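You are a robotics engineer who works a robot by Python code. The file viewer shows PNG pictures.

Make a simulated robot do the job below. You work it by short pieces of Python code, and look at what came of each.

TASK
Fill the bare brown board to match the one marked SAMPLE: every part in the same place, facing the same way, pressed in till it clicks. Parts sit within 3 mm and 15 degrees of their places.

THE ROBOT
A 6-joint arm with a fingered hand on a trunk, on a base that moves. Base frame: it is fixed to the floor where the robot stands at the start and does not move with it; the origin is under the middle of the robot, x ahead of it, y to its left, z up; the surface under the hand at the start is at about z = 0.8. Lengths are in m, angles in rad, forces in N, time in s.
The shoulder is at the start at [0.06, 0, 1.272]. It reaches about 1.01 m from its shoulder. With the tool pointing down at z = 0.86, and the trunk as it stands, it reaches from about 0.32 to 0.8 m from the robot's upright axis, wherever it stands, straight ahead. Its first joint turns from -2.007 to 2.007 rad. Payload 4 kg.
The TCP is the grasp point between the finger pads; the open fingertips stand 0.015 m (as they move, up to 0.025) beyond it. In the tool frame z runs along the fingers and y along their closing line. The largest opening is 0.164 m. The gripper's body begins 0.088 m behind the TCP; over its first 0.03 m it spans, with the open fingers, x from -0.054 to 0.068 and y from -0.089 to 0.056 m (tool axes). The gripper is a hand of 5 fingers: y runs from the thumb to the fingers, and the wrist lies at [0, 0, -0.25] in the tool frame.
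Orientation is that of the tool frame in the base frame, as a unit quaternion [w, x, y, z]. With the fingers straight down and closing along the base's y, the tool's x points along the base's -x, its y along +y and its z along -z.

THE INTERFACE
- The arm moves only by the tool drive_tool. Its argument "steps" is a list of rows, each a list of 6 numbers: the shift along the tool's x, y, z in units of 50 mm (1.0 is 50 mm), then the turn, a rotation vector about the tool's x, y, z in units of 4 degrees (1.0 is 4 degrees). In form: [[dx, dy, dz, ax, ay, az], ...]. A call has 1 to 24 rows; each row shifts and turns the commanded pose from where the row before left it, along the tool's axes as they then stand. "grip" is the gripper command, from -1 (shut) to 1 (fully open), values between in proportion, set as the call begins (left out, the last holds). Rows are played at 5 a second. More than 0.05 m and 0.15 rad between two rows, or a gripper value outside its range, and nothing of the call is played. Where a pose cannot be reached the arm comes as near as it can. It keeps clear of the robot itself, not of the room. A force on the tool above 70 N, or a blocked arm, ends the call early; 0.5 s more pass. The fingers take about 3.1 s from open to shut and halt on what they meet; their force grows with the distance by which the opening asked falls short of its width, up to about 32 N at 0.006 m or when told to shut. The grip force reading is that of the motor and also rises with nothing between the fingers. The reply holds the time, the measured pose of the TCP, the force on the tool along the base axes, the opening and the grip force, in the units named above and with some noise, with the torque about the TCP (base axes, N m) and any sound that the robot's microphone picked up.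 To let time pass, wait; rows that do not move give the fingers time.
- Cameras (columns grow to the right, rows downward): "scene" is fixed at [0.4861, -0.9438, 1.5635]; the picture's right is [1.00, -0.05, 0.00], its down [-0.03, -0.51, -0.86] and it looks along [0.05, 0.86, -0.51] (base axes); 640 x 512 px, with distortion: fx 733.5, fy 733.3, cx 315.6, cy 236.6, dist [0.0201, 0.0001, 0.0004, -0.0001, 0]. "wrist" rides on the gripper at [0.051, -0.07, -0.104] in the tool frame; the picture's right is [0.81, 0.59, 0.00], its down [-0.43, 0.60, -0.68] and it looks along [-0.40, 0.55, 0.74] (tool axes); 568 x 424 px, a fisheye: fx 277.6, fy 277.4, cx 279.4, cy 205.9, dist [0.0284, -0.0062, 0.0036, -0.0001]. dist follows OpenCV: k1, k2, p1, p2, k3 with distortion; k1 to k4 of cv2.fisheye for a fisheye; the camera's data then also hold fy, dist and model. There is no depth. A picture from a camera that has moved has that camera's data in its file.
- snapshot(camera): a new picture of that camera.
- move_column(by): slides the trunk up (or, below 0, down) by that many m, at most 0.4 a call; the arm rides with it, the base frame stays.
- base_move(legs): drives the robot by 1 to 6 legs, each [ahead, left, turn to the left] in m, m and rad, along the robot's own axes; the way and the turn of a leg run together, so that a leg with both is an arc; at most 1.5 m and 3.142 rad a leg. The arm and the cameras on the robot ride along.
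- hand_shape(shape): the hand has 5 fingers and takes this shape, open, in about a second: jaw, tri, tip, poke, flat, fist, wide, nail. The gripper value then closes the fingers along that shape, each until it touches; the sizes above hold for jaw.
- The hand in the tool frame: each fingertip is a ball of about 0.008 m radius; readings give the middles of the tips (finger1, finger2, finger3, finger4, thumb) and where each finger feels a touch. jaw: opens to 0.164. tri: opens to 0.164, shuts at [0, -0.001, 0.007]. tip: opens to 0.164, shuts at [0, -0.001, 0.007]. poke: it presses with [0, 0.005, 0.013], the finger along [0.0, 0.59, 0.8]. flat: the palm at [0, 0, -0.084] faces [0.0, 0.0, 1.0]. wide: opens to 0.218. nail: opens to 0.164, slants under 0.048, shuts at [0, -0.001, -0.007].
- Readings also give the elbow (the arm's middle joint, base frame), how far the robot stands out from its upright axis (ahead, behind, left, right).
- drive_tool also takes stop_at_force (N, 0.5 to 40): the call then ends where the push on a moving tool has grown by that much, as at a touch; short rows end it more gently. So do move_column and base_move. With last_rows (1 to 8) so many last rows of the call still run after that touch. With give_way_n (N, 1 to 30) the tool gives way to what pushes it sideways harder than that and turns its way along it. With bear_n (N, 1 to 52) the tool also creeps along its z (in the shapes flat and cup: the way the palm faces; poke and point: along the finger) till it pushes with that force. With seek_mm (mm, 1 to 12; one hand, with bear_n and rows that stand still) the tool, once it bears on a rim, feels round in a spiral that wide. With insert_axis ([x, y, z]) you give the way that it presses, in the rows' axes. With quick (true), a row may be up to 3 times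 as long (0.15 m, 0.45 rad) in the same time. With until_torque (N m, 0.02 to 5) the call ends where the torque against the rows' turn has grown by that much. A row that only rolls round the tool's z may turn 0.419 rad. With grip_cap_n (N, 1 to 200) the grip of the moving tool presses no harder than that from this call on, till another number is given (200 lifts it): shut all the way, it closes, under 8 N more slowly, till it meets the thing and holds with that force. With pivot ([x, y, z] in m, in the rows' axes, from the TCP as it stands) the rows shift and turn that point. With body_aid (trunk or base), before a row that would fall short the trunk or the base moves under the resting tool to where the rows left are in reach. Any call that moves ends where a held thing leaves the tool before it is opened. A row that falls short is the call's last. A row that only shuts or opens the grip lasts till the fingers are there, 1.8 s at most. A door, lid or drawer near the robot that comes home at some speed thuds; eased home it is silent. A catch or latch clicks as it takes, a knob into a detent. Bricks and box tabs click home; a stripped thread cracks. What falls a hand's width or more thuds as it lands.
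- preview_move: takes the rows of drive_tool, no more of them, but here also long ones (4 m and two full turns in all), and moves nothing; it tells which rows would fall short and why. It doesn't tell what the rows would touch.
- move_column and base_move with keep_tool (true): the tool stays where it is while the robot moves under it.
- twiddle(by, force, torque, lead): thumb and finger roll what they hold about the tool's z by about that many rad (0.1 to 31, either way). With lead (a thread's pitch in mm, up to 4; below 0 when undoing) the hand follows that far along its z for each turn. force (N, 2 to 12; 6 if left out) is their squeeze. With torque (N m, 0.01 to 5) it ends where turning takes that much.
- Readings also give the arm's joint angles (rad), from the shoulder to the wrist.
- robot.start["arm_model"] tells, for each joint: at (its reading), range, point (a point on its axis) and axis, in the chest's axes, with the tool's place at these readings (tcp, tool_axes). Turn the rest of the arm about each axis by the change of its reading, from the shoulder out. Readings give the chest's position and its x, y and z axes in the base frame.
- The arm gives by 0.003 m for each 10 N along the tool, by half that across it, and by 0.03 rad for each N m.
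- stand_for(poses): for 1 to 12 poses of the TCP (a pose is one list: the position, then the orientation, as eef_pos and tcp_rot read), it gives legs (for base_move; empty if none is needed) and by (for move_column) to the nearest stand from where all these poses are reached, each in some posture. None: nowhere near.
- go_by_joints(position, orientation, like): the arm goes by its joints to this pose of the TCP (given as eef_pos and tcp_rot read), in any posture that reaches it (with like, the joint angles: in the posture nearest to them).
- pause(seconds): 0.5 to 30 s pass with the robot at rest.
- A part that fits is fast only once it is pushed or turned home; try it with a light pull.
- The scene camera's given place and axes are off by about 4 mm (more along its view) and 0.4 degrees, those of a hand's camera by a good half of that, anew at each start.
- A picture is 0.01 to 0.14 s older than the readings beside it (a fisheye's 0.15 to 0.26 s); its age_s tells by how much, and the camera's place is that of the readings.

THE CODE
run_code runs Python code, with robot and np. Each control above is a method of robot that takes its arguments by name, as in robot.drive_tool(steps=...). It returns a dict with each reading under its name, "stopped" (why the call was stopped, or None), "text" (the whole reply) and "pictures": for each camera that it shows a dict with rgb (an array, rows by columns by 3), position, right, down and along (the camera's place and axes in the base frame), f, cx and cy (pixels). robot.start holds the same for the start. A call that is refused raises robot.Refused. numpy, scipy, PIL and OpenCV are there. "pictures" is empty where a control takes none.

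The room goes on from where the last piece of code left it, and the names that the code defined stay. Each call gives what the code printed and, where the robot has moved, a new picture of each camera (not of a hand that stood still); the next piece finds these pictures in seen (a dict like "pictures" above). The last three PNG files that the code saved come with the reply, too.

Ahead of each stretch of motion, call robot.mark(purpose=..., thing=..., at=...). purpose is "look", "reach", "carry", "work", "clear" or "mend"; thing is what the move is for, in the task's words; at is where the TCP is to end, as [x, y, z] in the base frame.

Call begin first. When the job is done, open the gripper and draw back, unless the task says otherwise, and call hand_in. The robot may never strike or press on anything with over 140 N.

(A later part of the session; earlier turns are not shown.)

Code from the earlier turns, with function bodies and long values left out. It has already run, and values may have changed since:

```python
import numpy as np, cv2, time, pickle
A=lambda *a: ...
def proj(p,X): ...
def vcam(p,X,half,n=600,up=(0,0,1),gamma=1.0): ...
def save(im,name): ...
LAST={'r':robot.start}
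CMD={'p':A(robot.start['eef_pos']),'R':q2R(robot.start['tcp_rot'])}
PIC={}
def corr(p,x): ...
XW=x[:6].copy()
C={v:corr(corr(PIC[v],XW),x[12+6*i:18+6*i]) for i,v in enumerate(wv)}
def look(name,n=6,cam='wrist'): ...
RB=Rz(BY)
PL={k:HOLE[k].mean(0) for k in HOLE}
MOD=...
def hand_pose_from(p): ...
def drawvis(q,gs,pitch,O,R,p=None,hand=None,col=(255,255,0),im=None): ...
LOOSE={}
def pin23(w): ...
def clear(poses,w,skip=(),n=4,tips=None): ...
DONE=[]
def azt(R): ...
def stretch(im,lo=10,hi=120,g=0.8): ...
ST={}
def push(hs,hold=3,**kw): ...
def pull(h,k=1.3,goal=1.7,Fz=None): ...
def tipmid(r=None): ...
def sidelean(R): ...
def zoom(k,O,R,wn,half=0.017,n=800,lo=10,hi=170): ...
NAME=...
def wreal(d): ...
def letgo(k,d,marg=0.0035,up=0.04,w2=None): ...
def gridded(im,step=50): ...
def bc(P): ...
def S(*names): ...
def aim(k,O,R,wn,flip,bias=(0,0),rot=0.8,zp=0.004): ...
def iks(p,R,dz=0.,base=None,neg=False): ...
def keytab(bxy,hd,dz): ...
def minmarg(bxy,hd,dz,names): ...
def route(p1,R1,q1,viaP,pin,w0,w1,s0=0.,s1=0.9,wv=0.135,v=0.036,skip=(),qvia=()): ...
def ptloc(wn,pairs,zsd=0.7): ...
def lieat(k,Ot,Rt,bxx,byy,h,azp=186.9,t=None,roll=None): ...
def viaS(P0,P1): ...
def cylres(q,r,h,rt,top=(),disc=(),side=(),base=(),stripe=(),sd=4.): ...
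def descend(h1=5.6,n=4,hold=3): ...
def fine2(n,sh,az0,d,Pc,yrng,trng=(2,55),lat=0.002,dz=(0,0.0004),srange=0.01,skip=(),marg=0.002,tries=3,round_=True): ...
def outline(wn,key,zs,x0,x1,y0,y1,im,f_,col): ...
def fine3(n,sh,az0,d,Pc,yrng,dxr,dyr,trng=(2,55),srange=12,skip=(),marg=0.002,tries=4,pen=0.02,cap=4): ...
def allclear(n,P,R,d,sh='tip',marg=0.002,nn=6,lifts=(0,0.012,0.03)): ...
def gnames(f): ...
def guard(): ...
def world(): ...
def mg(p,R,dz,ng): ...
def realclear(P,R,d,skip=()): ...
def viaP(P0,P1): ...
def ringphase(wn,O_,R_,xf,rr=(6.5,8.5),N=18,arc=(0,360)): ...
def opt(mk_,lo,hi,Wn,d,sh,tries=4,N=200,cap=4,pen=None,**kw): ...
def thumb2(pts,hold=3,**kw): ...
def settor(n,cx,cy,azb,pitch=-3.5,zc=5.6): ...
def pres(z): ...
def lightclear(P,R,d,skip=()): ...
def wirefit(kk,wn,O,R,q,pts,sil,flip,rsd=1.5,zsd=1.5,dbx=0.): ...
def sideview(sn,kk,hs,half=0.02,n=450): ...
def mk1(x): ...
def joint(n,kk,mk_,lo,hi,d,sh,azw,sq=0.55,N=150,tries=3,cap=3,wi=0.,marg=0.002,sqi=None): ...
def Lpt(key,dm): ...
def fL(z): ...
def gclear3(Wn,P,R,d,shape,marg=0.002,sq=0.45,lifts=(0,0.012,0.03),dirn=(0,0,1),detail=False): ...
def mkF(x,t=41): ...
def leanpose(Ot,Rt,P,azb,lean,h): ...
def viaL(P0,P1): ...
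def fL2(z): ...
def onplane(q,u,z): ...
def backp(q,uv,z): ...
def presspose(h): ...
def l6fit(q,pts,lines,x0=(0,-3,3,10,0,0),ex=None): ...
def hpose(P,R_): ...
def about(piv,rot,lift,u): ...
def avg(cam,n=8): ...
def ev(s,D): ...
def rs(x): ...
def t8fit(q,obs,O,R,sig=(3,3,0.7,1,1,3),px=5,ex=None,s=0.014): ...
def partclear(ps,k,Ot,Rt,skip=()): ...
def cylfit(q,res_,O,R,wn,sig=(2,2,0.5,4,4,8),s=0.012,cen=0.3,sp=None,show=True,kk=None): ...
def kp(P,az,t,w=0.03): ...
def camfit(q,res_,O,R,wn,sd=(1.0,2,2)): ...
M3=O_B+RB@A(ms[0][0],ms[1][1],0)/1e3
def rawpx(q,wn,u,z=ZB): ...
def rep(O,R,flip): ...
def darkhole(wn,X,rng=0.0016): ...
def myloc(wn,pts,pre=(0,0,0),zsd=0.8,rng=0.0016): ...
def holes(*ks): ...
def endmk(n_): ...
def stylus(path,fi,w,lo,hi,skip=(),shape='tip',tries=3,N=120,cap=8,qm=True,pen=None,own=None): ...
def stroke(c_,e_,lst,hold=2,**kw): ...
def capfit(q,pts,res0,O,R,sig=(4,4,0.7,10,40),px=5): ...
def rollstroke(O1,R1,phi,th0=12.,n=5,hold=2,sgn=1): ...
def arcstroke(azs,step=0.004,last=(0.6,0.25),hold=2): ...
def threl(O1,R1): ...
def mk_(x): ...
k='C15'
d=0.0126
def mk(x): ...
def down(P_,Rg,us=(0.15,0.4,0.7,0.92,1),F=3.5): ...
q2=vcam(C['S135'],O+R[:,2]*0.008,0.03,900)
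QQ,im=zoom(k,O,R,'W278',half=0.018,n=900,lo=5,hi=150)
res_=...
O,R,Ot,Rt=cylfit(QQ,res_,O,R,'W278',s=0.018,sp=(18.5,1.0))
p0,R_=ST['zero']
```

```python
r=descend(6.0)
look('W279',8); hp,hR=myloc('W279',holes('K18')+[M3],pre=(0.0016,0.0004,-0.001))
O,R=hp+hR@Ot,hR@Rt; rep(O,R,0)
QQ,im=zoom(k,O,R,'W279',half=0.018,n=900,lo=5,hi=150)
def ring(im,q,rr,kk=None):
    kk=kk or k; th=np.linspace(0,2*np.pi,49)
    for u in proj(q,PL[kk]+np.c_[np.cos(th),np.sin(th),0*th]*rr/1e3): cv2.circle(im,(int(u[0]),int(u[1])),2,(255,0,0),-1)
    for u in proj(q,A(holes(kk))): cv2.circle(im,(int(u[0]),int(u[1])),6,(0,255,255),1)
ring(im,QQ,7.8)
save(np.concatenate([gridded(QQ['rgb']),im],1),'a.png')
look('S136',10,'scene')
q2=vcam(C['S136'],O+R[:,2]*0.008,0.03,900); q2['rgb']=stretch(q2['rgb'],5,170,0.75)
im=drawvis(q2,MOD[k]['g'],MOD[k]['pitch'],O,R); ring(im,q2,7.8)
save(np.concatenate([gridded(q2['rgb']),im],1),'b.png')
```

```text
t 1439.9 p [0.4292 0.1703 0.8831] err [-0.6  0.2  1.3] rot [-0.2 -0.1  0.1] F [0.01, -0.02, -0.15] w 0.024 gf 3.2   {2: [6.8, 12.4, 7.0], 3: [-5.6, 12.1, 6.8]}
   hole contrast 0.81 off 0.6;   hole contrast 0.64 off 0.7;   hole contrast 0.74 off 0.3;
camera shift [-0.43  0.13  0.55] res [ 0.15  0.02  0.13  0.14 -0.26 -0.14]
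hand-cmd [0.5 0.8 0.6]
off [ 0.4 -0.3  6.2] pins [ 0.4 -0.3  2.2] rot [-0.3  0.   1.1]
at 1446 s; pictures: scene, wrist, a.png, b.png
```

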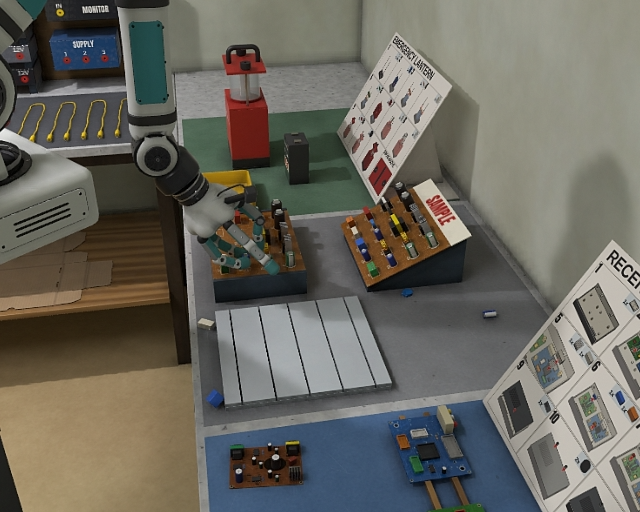

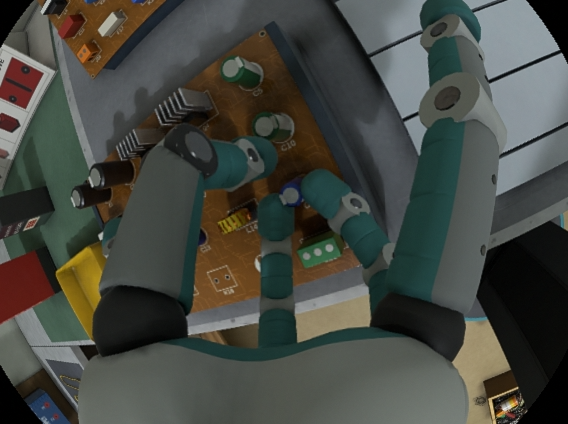

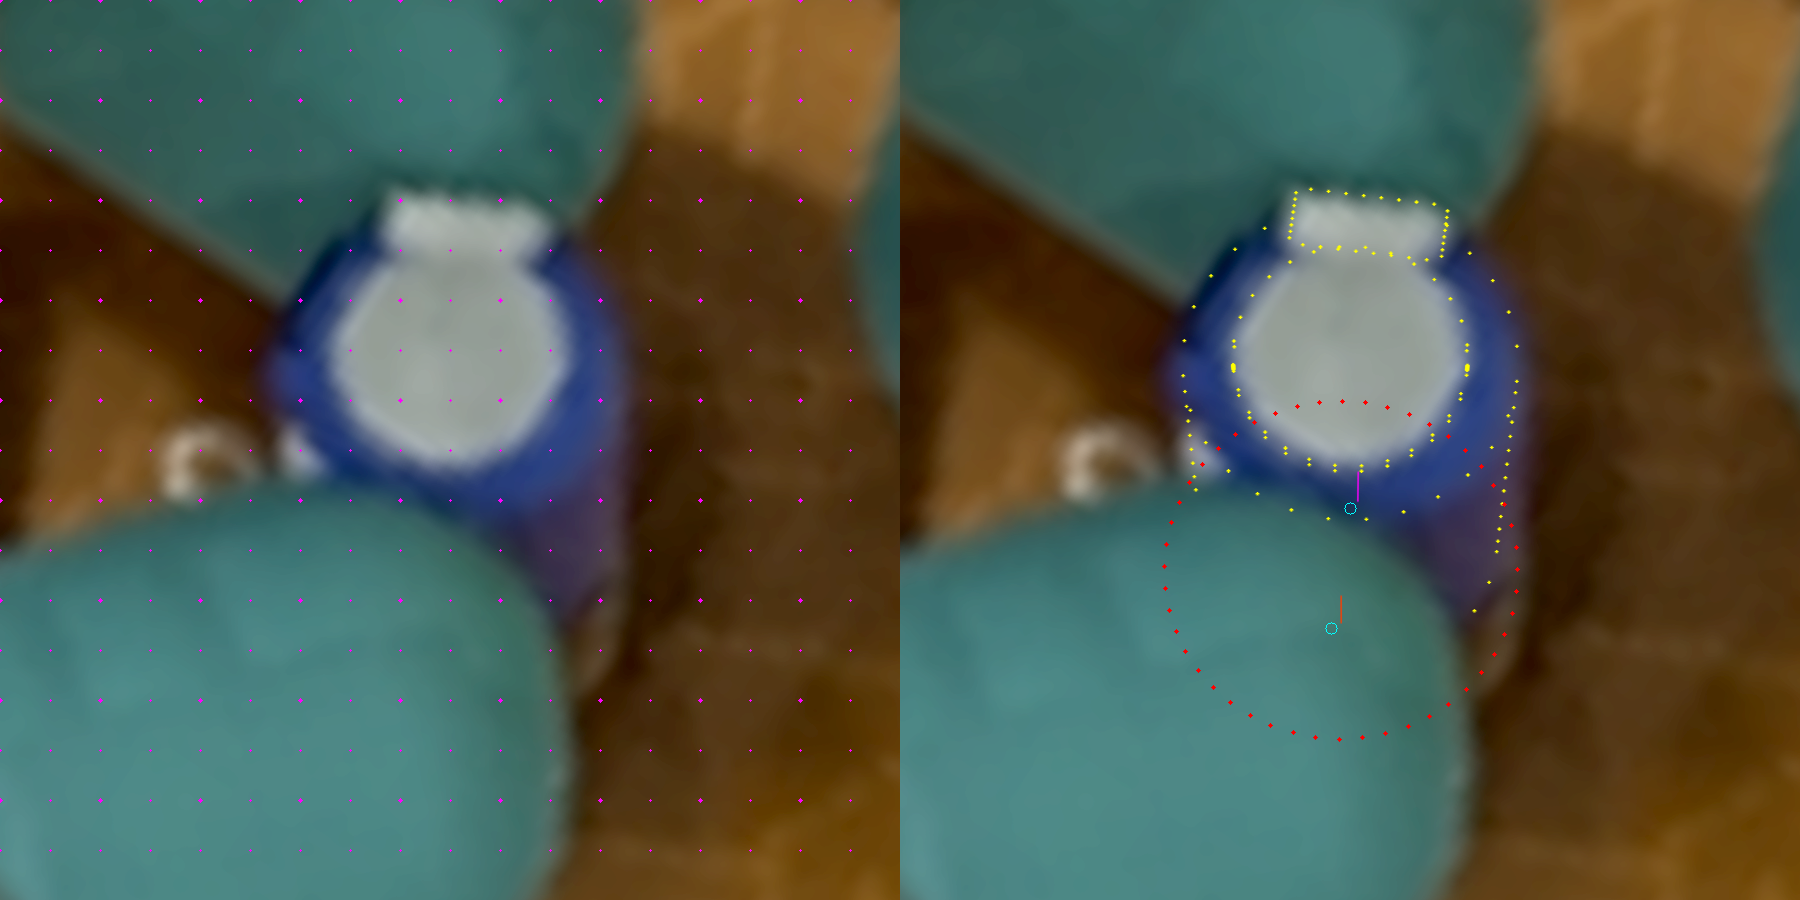

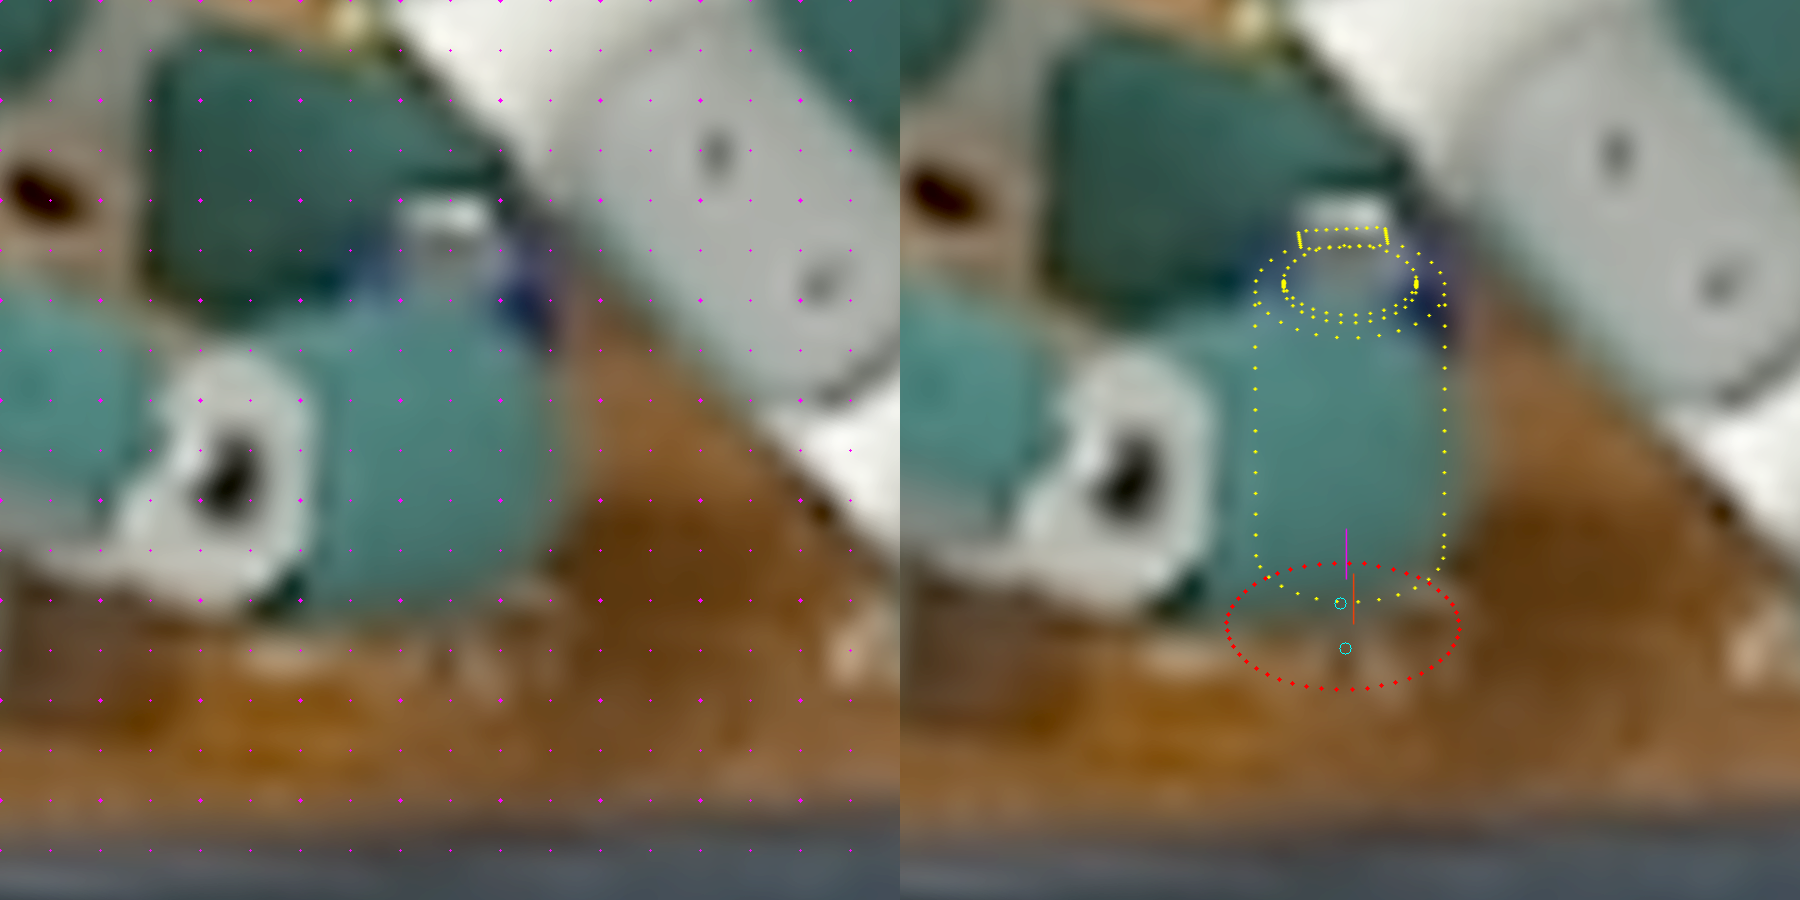

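```python
p_old=ST['zero'][0].copy()
ST['zero']=(p_old+RB@A(-0.35,0.35,-0.2)/1e3,ST['zero'][1])
robot.mark(purpose='work',thing=NAME[k],at=list(ST['zero'][0]))
r=push([5.6,4.6,3.4,2.1]); print(r['mean force'],r.get('heard'))
look('W280',6); hp,hR=myloc('W280',holes('K18')+[M3],pre=(0.0012,0.0004,-0.0005))
O,R=hp+hR@Ot,hR@Rt; rep(O,R,0)
QQ,im=zoom(k,O,R,'W280',half=0.018,n=900,lo=5,hi=150); ring(im,QQ,7.8)
save(np.concatenate([gridded(QQ['rgb']),im],1),'a.png')
```

```text
t 1448.1 p [0.4276 0.1692 0.8777] err [-1.8 -1.2  0. ] rot [-0.2 -0.1  0.1] F [0.14, -0.06, 0.17] w 0.024 gf 3.0   {2: [7.2, 12.2, 7.0], 3: [-6.2, 11.8, 7.5]}
[0.14, -0.06, 0.17] None
   hole contrast 0.75 off 1.6;   hole contrast 0.64 off 1.6;   hole contrast 0.73 off 1.6;
Traceback (most recent call last):
  File "code629", line 5, in <module>
    look('W280',6); hp,hR=myloc('W280',holes('K18')+[M3],pre=(0.0012,0.0004,-0.0005))
                          ~~~~~^^^^^^^^^^^^^^^^^^^^^^^^^^^^^^^^^^^^^^^^^^^^^^^^^^^^^^
  File "code574", line 14, in myloc
    print(); ptloc(wn,pairs,zsd=zsd); hp,hR=hand_pose_from(C[wn]); print('hand-cmd',np.round((hp-CMD['p'])*1e3,1)); return hp,hR
             ~~~~~^^^^^^^^^^^^^^^^^^
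  File "code368", line 6, in ptloc
    so=least_squares(f,np.zeros(3)); shiftcam(wn,so.x/1e3); print('camera shift',np.round(so.x,2),'res',np.round(so.fun[:-3]*0.4,2))
  File "code368", line 5, in f
    c=dict(c0); c['position']=A(c0['position'])+x/1e3; return np.r_[(proj(c,X_)-U).ravel()/0.4,x[:2]/3,x[2]/zsd]
                                                                     ~~~~^^^^^^
ValueError: cannot reshape array of size 0 into shape (2,)
at 1450 s; pictures: scene, wrist
```

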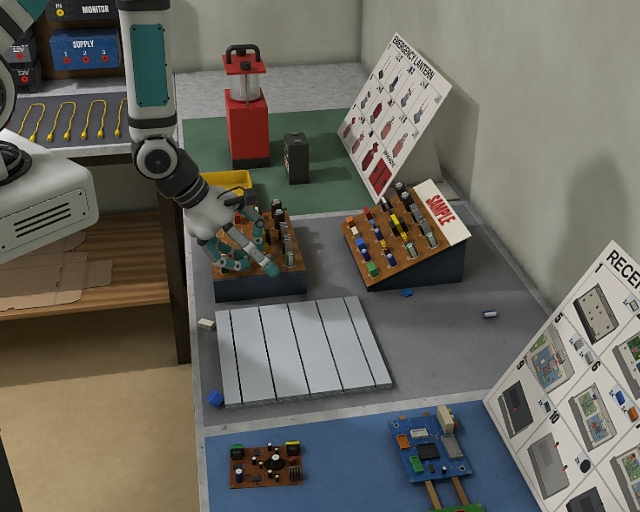

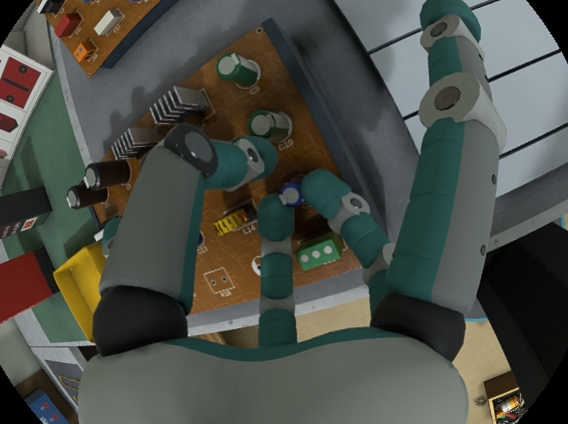

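```python
def myloc2(wn,pts,off=(0.0004,0.0008,0.0005),zsd=0.8,rng=0.0016):
    c=corr(PIC[wn],XW); hp_,_=hand_pose_from(c); return myloc(wn,pts,pre=PIC[wn]['cmd'][0]+A(off)-hp_,zsd=zsd,rng=rng)
hp,hR=myloc2('W280',holes('K18')+[M3])
O,R=hp+hR@Ot,hR@Rt; rep(O,R,0)
QQ,im=zoom(k,O,R,'W280',half=0.018,n=900,lo=5,hi=150); ring(im,QQ,7.8)
save(np.concatenate([gridded(QQ['rgb']),im],1),'a.png')
```

```text
hole contrast 0.79 off 0.5;   hole contrast 0.68 off 0.5;   hole contrast 0.73 off 0.3;
camera shift [-0.17 -0.2  -0.28] res [ 0.21  0.    0.15 -0.02 -0.27 -0.02]
hand-cmd [0.2 0.6 0.2]
off [-0.2 -0.1  1.7] pins [-0.2 -0.1 -2.3] rot [-0.3 -0.   1.1]
at 1450 s; pictures: a.png
```

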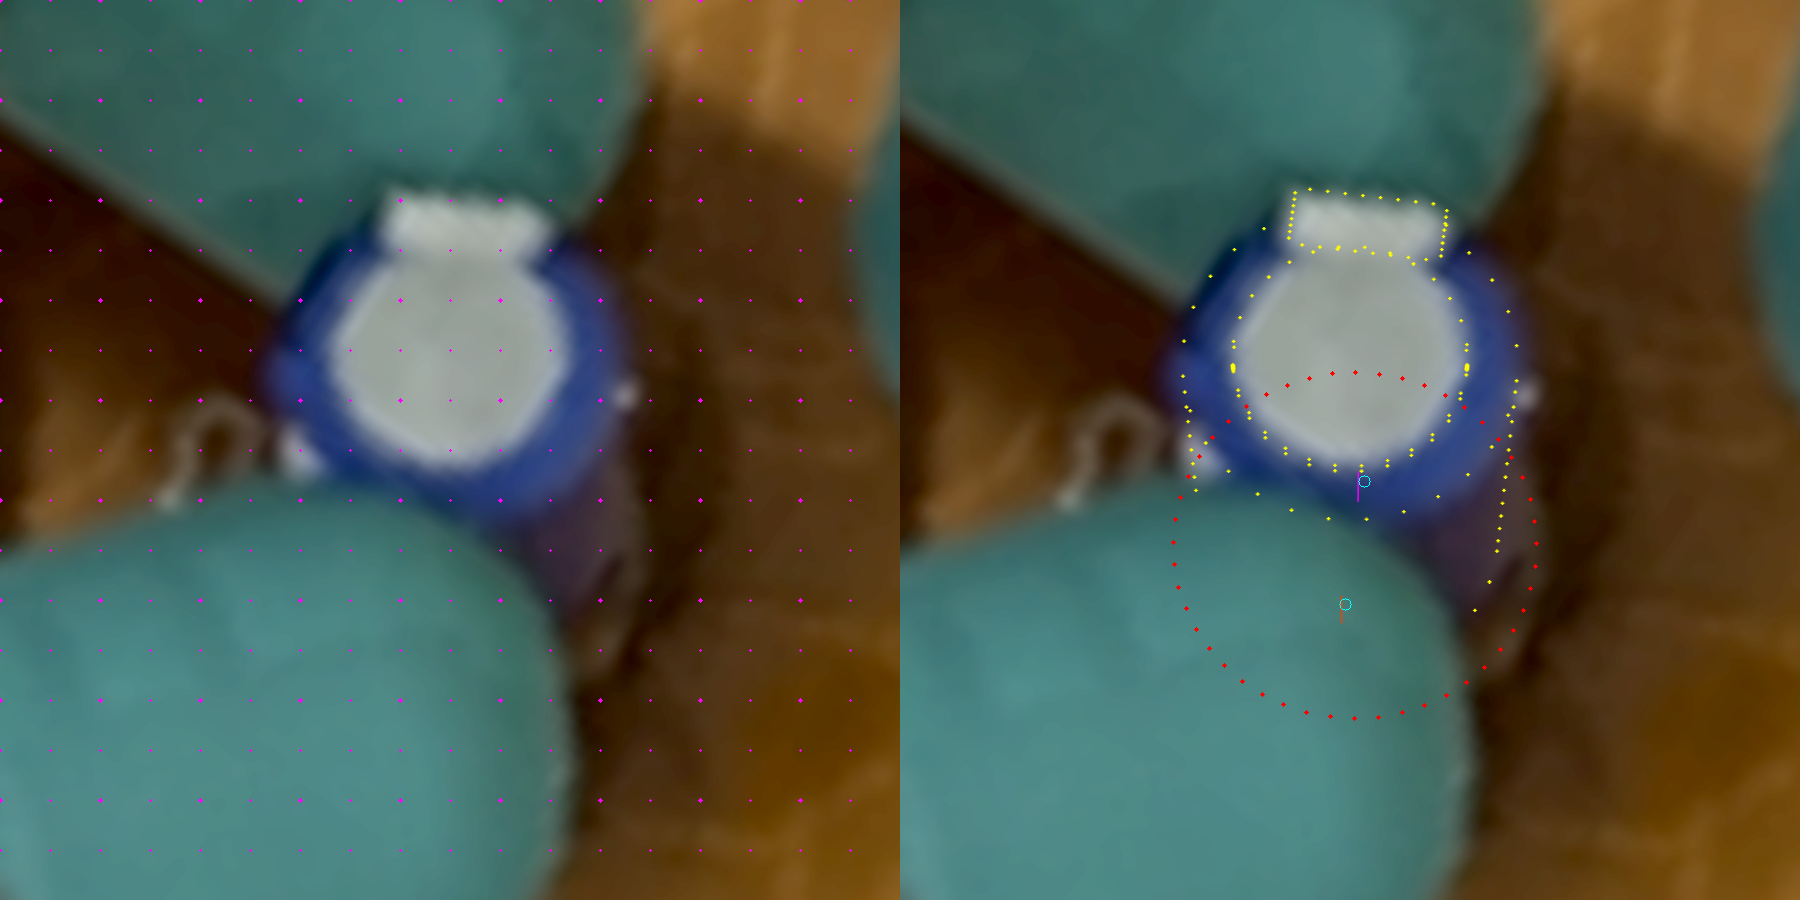

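```python
r=push([1.2,0.3,-0.6,-1.5]); print(r['mean force'],r.get('heard'))
look('W281',6); hp,hR=myloc2('W281',holes('K18')+[M3])
O,R=hp+hR@Ot,hR@Rt; rep(O,R,0)
QQ,im=zoom(k,O,R,'W281',half=0.018,n=900,lo=5,hi=150); ring(im,QQ,7.8)
save(np.concatenate([gridded(QQ['rgb']),im],1),'a.png')
```

```text
t 1453.5 p [0.4276 0.1689 0.876 ] err [-1.8 -1.5  1.9] rot [-0.2 -0.1  0.1] F [0.23, 0.01, 0.52] w 0.0236 gf 3.4   {2: [7.1, 11.7, 6.4], 3: [-5.9, 11.4, 7.5]}
[0.23, 0.01, 0.52] None
   hole contrast 0.73 off 0.7;   hole contrast 0.71 off 0.8;   hole contrast 0.76 off 0.4;
camera shift [-0.37 -0.65  0.31] res [ 0.24  0.02  0.24  0.1  -0.39 -0.13]
hand-cmd [0.  0.1 0.8]
off [-0.5 -0.5 -1.3] pins [-0.5 -0.5 -5.3] rot [-0.2 -0.   1.1]
at 1455 s; pictures: scene, wrist, a.png
```

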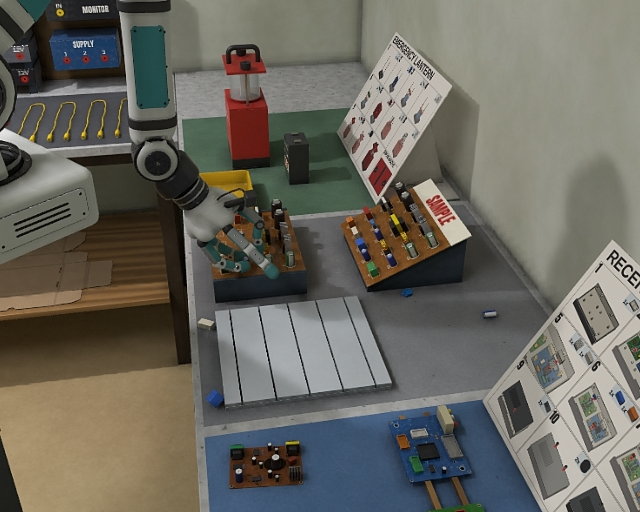

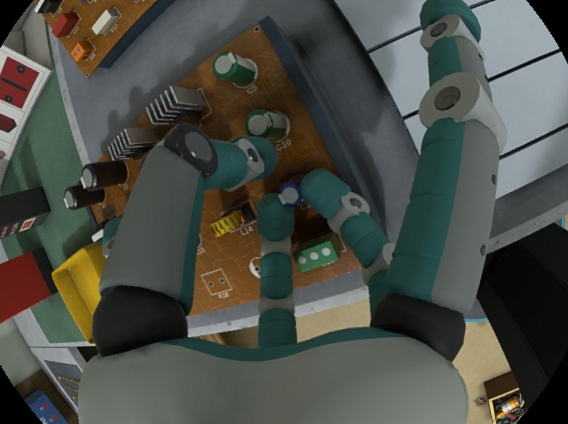

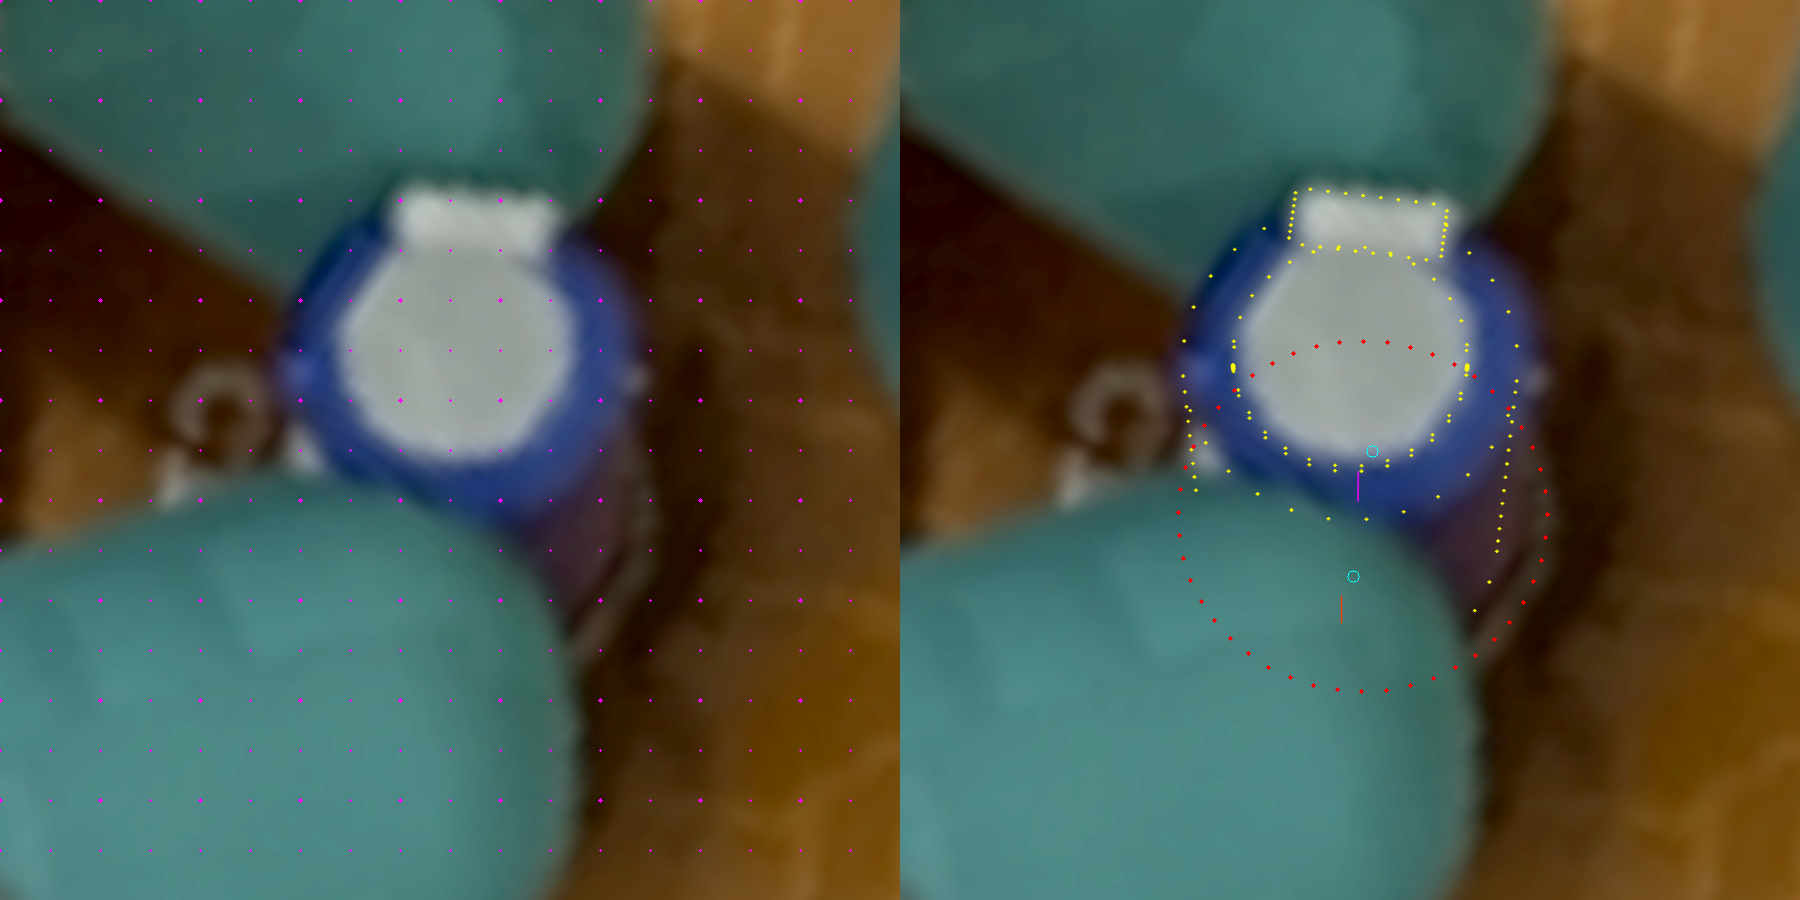

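```python
ST['zero']=(ST['zero'][0]+RB@A(0.3,0.3,0)/1e3,ST['zero'][1])
r=push([-2.2,-2.9,-3.6]); print(r['mean force'],r.get('heard'))
look('W282',6); hp,hR=myloc2('W282',holes('K18')+[M3],off=(0,0.0002,0.001))
O,R=hp+hR@Ot,hR@Rt; rep(O,R,0)
QQ,im=zoom(k,PL[k],RB,'W282',half=0.018,n=900,lo=5,hi=150); ring(im,QQ,7.8)
save(np.concatenate([gridded(QQ['rgb']),im],1),'a.png')
```

```text
t 1458.7 p [0.428  0.1684 0.8739] err [-1.7 -2.3  1.9] rot [-0.2  0.   0.1] F [-1.41, 0.3, 1.07] w 0.0236 gf 3.4  HEARD snap {2: [7.1, 12.1, 7.0], 3: [-6.2, 12.7, 7.0]}
[-1.41, 0.3, 1.07] snap
   hole contrast 0.79 off 0.3;   hole contrast 0.73 off 0.3;   hole contrast 0.74 off 0.2;
camera shift [-0.11  0.18  0.17] res [-0.04 -0.05  0.22  0.11 -0.15 -0.06]
hand-cmd [-0.1  0.4  1.2]
off [-0.3  0.  -3.1] pins [-0.3  0.  -7.1] rot [-0.3  0.   1.2]
at 1461 s; pictures: scene, wrist, a.png
```

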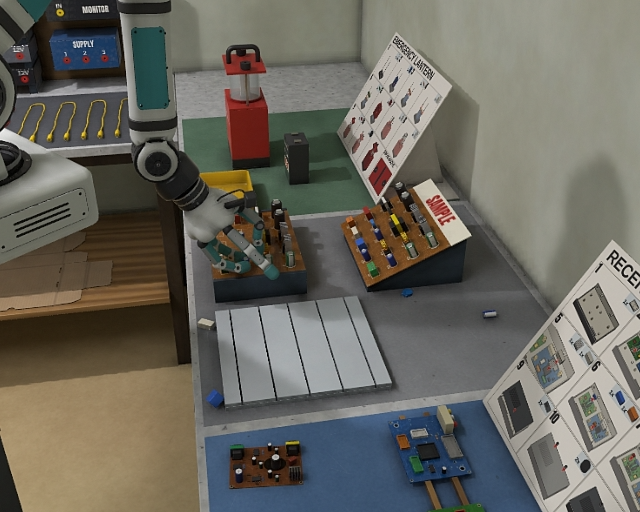

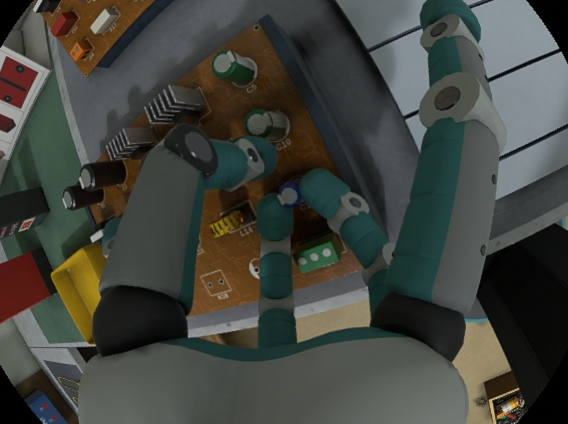

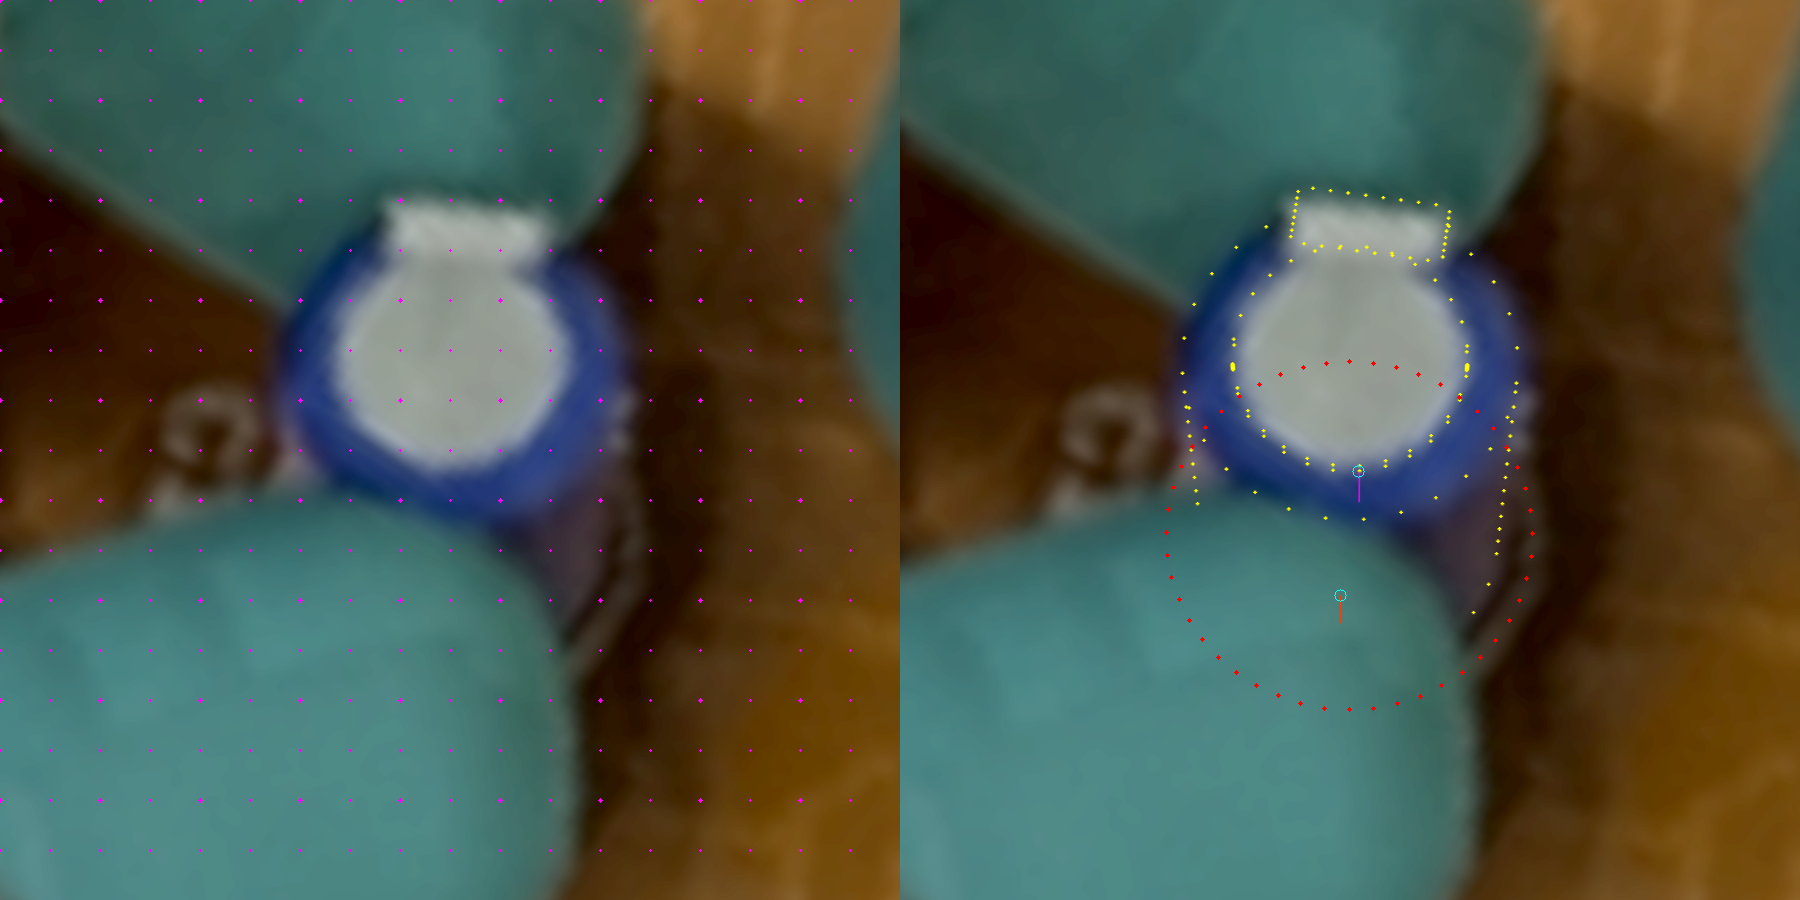

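```python
ok=pull(-3.6,1.2,Fz=r['mean force'][2]); print(ok)
marg=0.002
wo=wreal(d+2*marg); Rc_=CMD['R']; p0=CMD['p']+A(0,0,min(ST.get('Fz',0),0)/1.4e3); d1=-Rc_[:,1]*(pin23(wo)[1]-tipmid()[1])
print(wo,np.round(RB.T@d1*1e3,1),clear([(p0+d1+A(0,0,0.0012),Rc_)],wo,n=4),clear([(p0+A(0,0,0.0012),Rc_)],LAST['r']['width'],n=2))
```

```text
t 1463.4 p [0.4271 0.1698 0.8759] err [-2.6 -0.9  1.6] rot [-0.2 -0.1  0.3] F [-0.07, -0.11, -0.68] w 0.0235 gf 3.4   {2: [7.1, 10.9, 6.6], 3: [-5.1, 12.5, 7.2]}
t 1464.5 p [0.4278 0.1696 0.8749] err [-1.9 -1.1 -0.2] rot [-0.2 -0.1  0.3] F [-0.16, -0.2, -1.54] w 0.0237 gf 3.6   {2: [7.0, 13.0, 7.1], 3: [-5.5, 12.4, 7.3]}
  holds at 1.5 N
True
0.03469751616195985 [4.8 0.3 3.2] [(4.1, 'bJ20', 'f3.1', 0), (8.2, 'board', 'f2.n', 0), (9.5, 'bC10', 'th.0', 0), (10.8, 'bL14', 'f3.0', 0)] [(1.8, 'bJ20', 'f3.1', 0), (4.4, 'bC10', 'th.n', 0)]
at 1465 s; pictures: scene, wrist
```

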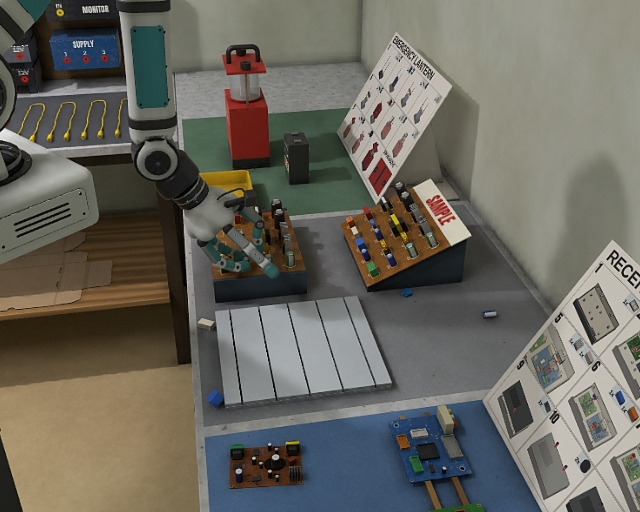

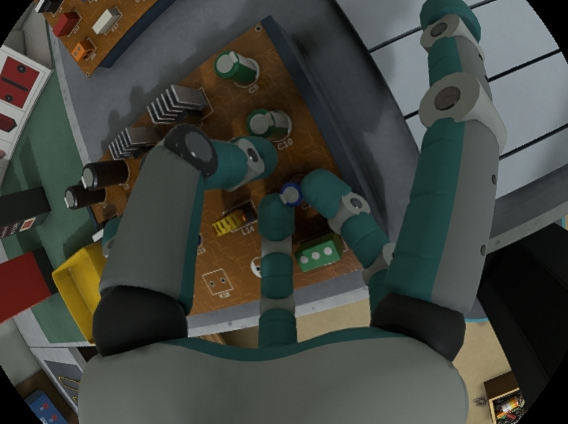

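```python
r=letgo(k,d,0.0025,up=0.04)
print(DONE,len(DONE))
look('S137',12,'scene')
n0='blu2'; L=LOOSE[n0]; print(np.round(bc(L['O']),1),np.round(L['R'],2),L['k'])
q2=vcam(C['S137'],L['O']+L['R'][:,2]*0.009,0.03,800); q2['rgb']=stretch(q2['rgb'],5,200,0.8)
im=drawvis(q2,MOD['C19']['g'],MOD['C19']['pitch'],L['O'],L['R'])
save(np.concatenate([gridded(q2['rgb']),im],1),'a.png')
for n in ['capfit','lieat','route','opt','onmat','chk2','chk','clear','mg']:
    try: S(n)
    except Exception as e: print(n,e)
```

```text
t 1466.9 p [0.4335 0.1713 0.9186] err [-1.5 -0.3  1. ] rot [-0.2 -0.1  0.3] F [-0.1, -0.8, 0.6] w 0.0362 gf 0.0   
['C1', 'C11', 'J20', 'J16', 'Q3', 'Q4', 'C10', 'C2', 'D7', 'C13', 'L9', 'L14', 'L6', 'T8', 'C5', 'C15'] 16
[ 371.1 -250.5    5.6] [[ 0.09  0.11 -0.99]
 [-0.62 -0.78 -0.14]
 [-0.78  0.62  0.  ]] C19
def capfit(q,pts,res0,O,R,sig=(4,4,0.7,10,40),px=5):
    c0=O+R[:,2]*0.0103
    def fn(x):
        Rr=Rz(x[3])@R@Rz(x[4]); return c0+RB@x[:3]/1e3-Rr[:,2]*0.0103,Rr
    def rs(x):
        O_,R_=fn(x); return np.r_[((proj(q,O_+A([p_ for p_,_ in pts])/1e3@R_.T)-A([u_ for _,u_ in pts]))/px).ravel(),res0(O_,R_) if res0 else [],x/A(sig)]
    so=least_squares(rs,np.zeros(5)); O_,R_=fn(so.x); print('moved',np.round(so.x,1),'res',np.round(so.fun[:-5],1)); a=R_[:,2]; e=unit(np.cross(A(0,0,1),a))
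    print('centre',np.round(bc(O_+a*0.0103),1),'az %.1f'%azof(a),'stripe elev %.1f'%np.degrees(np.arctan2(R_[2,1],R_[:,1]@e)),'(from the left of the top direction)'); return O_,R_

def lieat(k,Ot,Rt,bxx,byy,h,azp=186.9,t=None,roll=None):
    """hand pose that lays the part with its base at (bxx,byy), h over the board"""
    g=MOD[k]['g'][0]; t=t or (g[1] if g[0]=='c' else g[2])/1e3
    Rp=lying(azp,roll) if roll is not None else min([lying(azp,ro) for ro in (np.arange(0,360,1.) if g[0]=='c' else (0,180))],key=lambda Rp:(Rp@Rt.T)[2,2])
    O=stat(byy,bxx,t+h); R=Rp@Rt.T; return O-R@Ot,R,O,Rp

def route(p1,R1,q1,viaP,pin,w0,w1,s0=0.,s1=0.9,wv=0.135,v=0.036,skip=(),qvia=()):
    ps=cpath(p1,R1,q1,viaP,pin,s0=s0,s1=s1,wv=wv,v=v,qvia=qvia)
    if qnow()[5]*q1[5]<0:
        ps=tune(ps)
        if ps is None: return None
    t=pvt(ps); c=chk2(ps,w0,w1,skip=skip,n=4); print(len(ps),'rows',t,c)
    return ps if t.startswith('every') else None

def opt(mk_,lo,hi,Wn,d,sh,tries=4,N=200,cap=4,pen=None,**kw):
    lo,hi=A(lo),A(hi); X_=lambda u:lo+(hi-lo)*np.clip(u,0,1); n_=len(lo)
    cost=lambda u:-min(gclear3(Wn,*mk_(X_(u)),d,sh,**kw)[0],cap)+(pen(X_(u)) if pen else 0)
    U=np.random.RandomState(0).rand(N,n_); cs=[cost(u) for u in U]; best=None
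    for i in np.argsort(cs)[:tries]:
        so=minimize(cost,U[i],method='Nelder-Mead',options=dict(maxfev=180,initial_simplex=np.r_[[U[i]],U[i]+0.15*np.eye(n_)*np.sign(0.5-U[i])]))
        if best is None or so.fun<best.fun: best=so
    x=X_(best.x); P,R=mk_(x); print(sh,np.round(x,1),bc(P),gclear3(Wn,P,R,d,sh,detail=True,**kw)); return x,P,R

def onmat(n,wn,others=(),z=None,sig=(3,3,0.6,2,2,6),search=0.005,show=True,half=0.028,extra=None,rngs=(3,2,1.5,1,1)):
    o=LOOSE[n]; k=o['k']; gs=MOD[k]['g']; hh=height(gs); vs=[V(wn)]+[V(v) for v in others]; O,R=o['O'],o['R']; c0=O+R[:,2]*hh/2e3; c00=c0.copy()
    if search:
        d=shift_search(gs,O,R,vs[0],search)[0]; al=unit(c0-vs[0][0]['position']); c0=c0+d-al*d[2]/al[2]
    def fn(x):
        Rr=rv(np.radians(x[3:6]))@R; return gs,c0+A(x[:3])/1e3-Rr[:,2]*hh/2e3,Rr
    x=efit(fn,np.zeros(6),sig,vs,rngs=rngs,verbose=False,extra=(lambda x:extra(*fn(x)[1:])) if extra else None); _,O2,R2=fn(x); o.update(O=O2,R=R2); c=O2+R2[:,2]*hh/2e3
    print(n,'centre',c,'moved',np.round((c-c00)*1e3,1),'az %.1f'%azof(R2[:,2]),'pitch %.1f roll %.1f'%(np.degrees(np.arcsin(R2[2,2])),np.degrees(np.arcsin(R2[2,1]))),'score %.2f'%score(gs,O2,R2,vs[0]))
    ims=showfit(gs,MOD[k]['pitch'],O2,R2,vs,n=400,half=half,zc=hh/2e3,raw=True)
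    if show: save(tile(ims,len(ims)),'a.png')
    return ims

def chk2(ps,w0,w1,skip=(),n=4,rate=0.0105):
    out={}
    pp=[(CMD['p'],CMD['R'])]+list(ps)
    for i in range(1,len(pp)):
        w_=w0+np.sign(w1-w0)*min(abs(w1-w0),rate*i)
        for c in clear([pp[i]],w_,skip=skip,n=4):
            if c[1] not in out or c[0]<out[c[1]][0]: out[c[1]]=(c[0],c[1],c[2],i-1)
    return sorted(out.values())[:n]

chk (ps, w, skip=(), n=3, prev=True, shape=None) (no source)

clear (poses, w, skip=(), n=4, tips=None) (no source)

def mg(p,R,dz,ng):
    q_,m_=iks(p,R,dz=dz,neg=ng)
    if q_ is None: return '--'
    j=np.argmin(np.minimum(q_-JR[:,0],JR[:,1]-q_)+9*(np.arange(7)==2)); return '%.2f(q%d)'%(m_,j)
at 1467 s; pictures: scene, wrist, a.png
```

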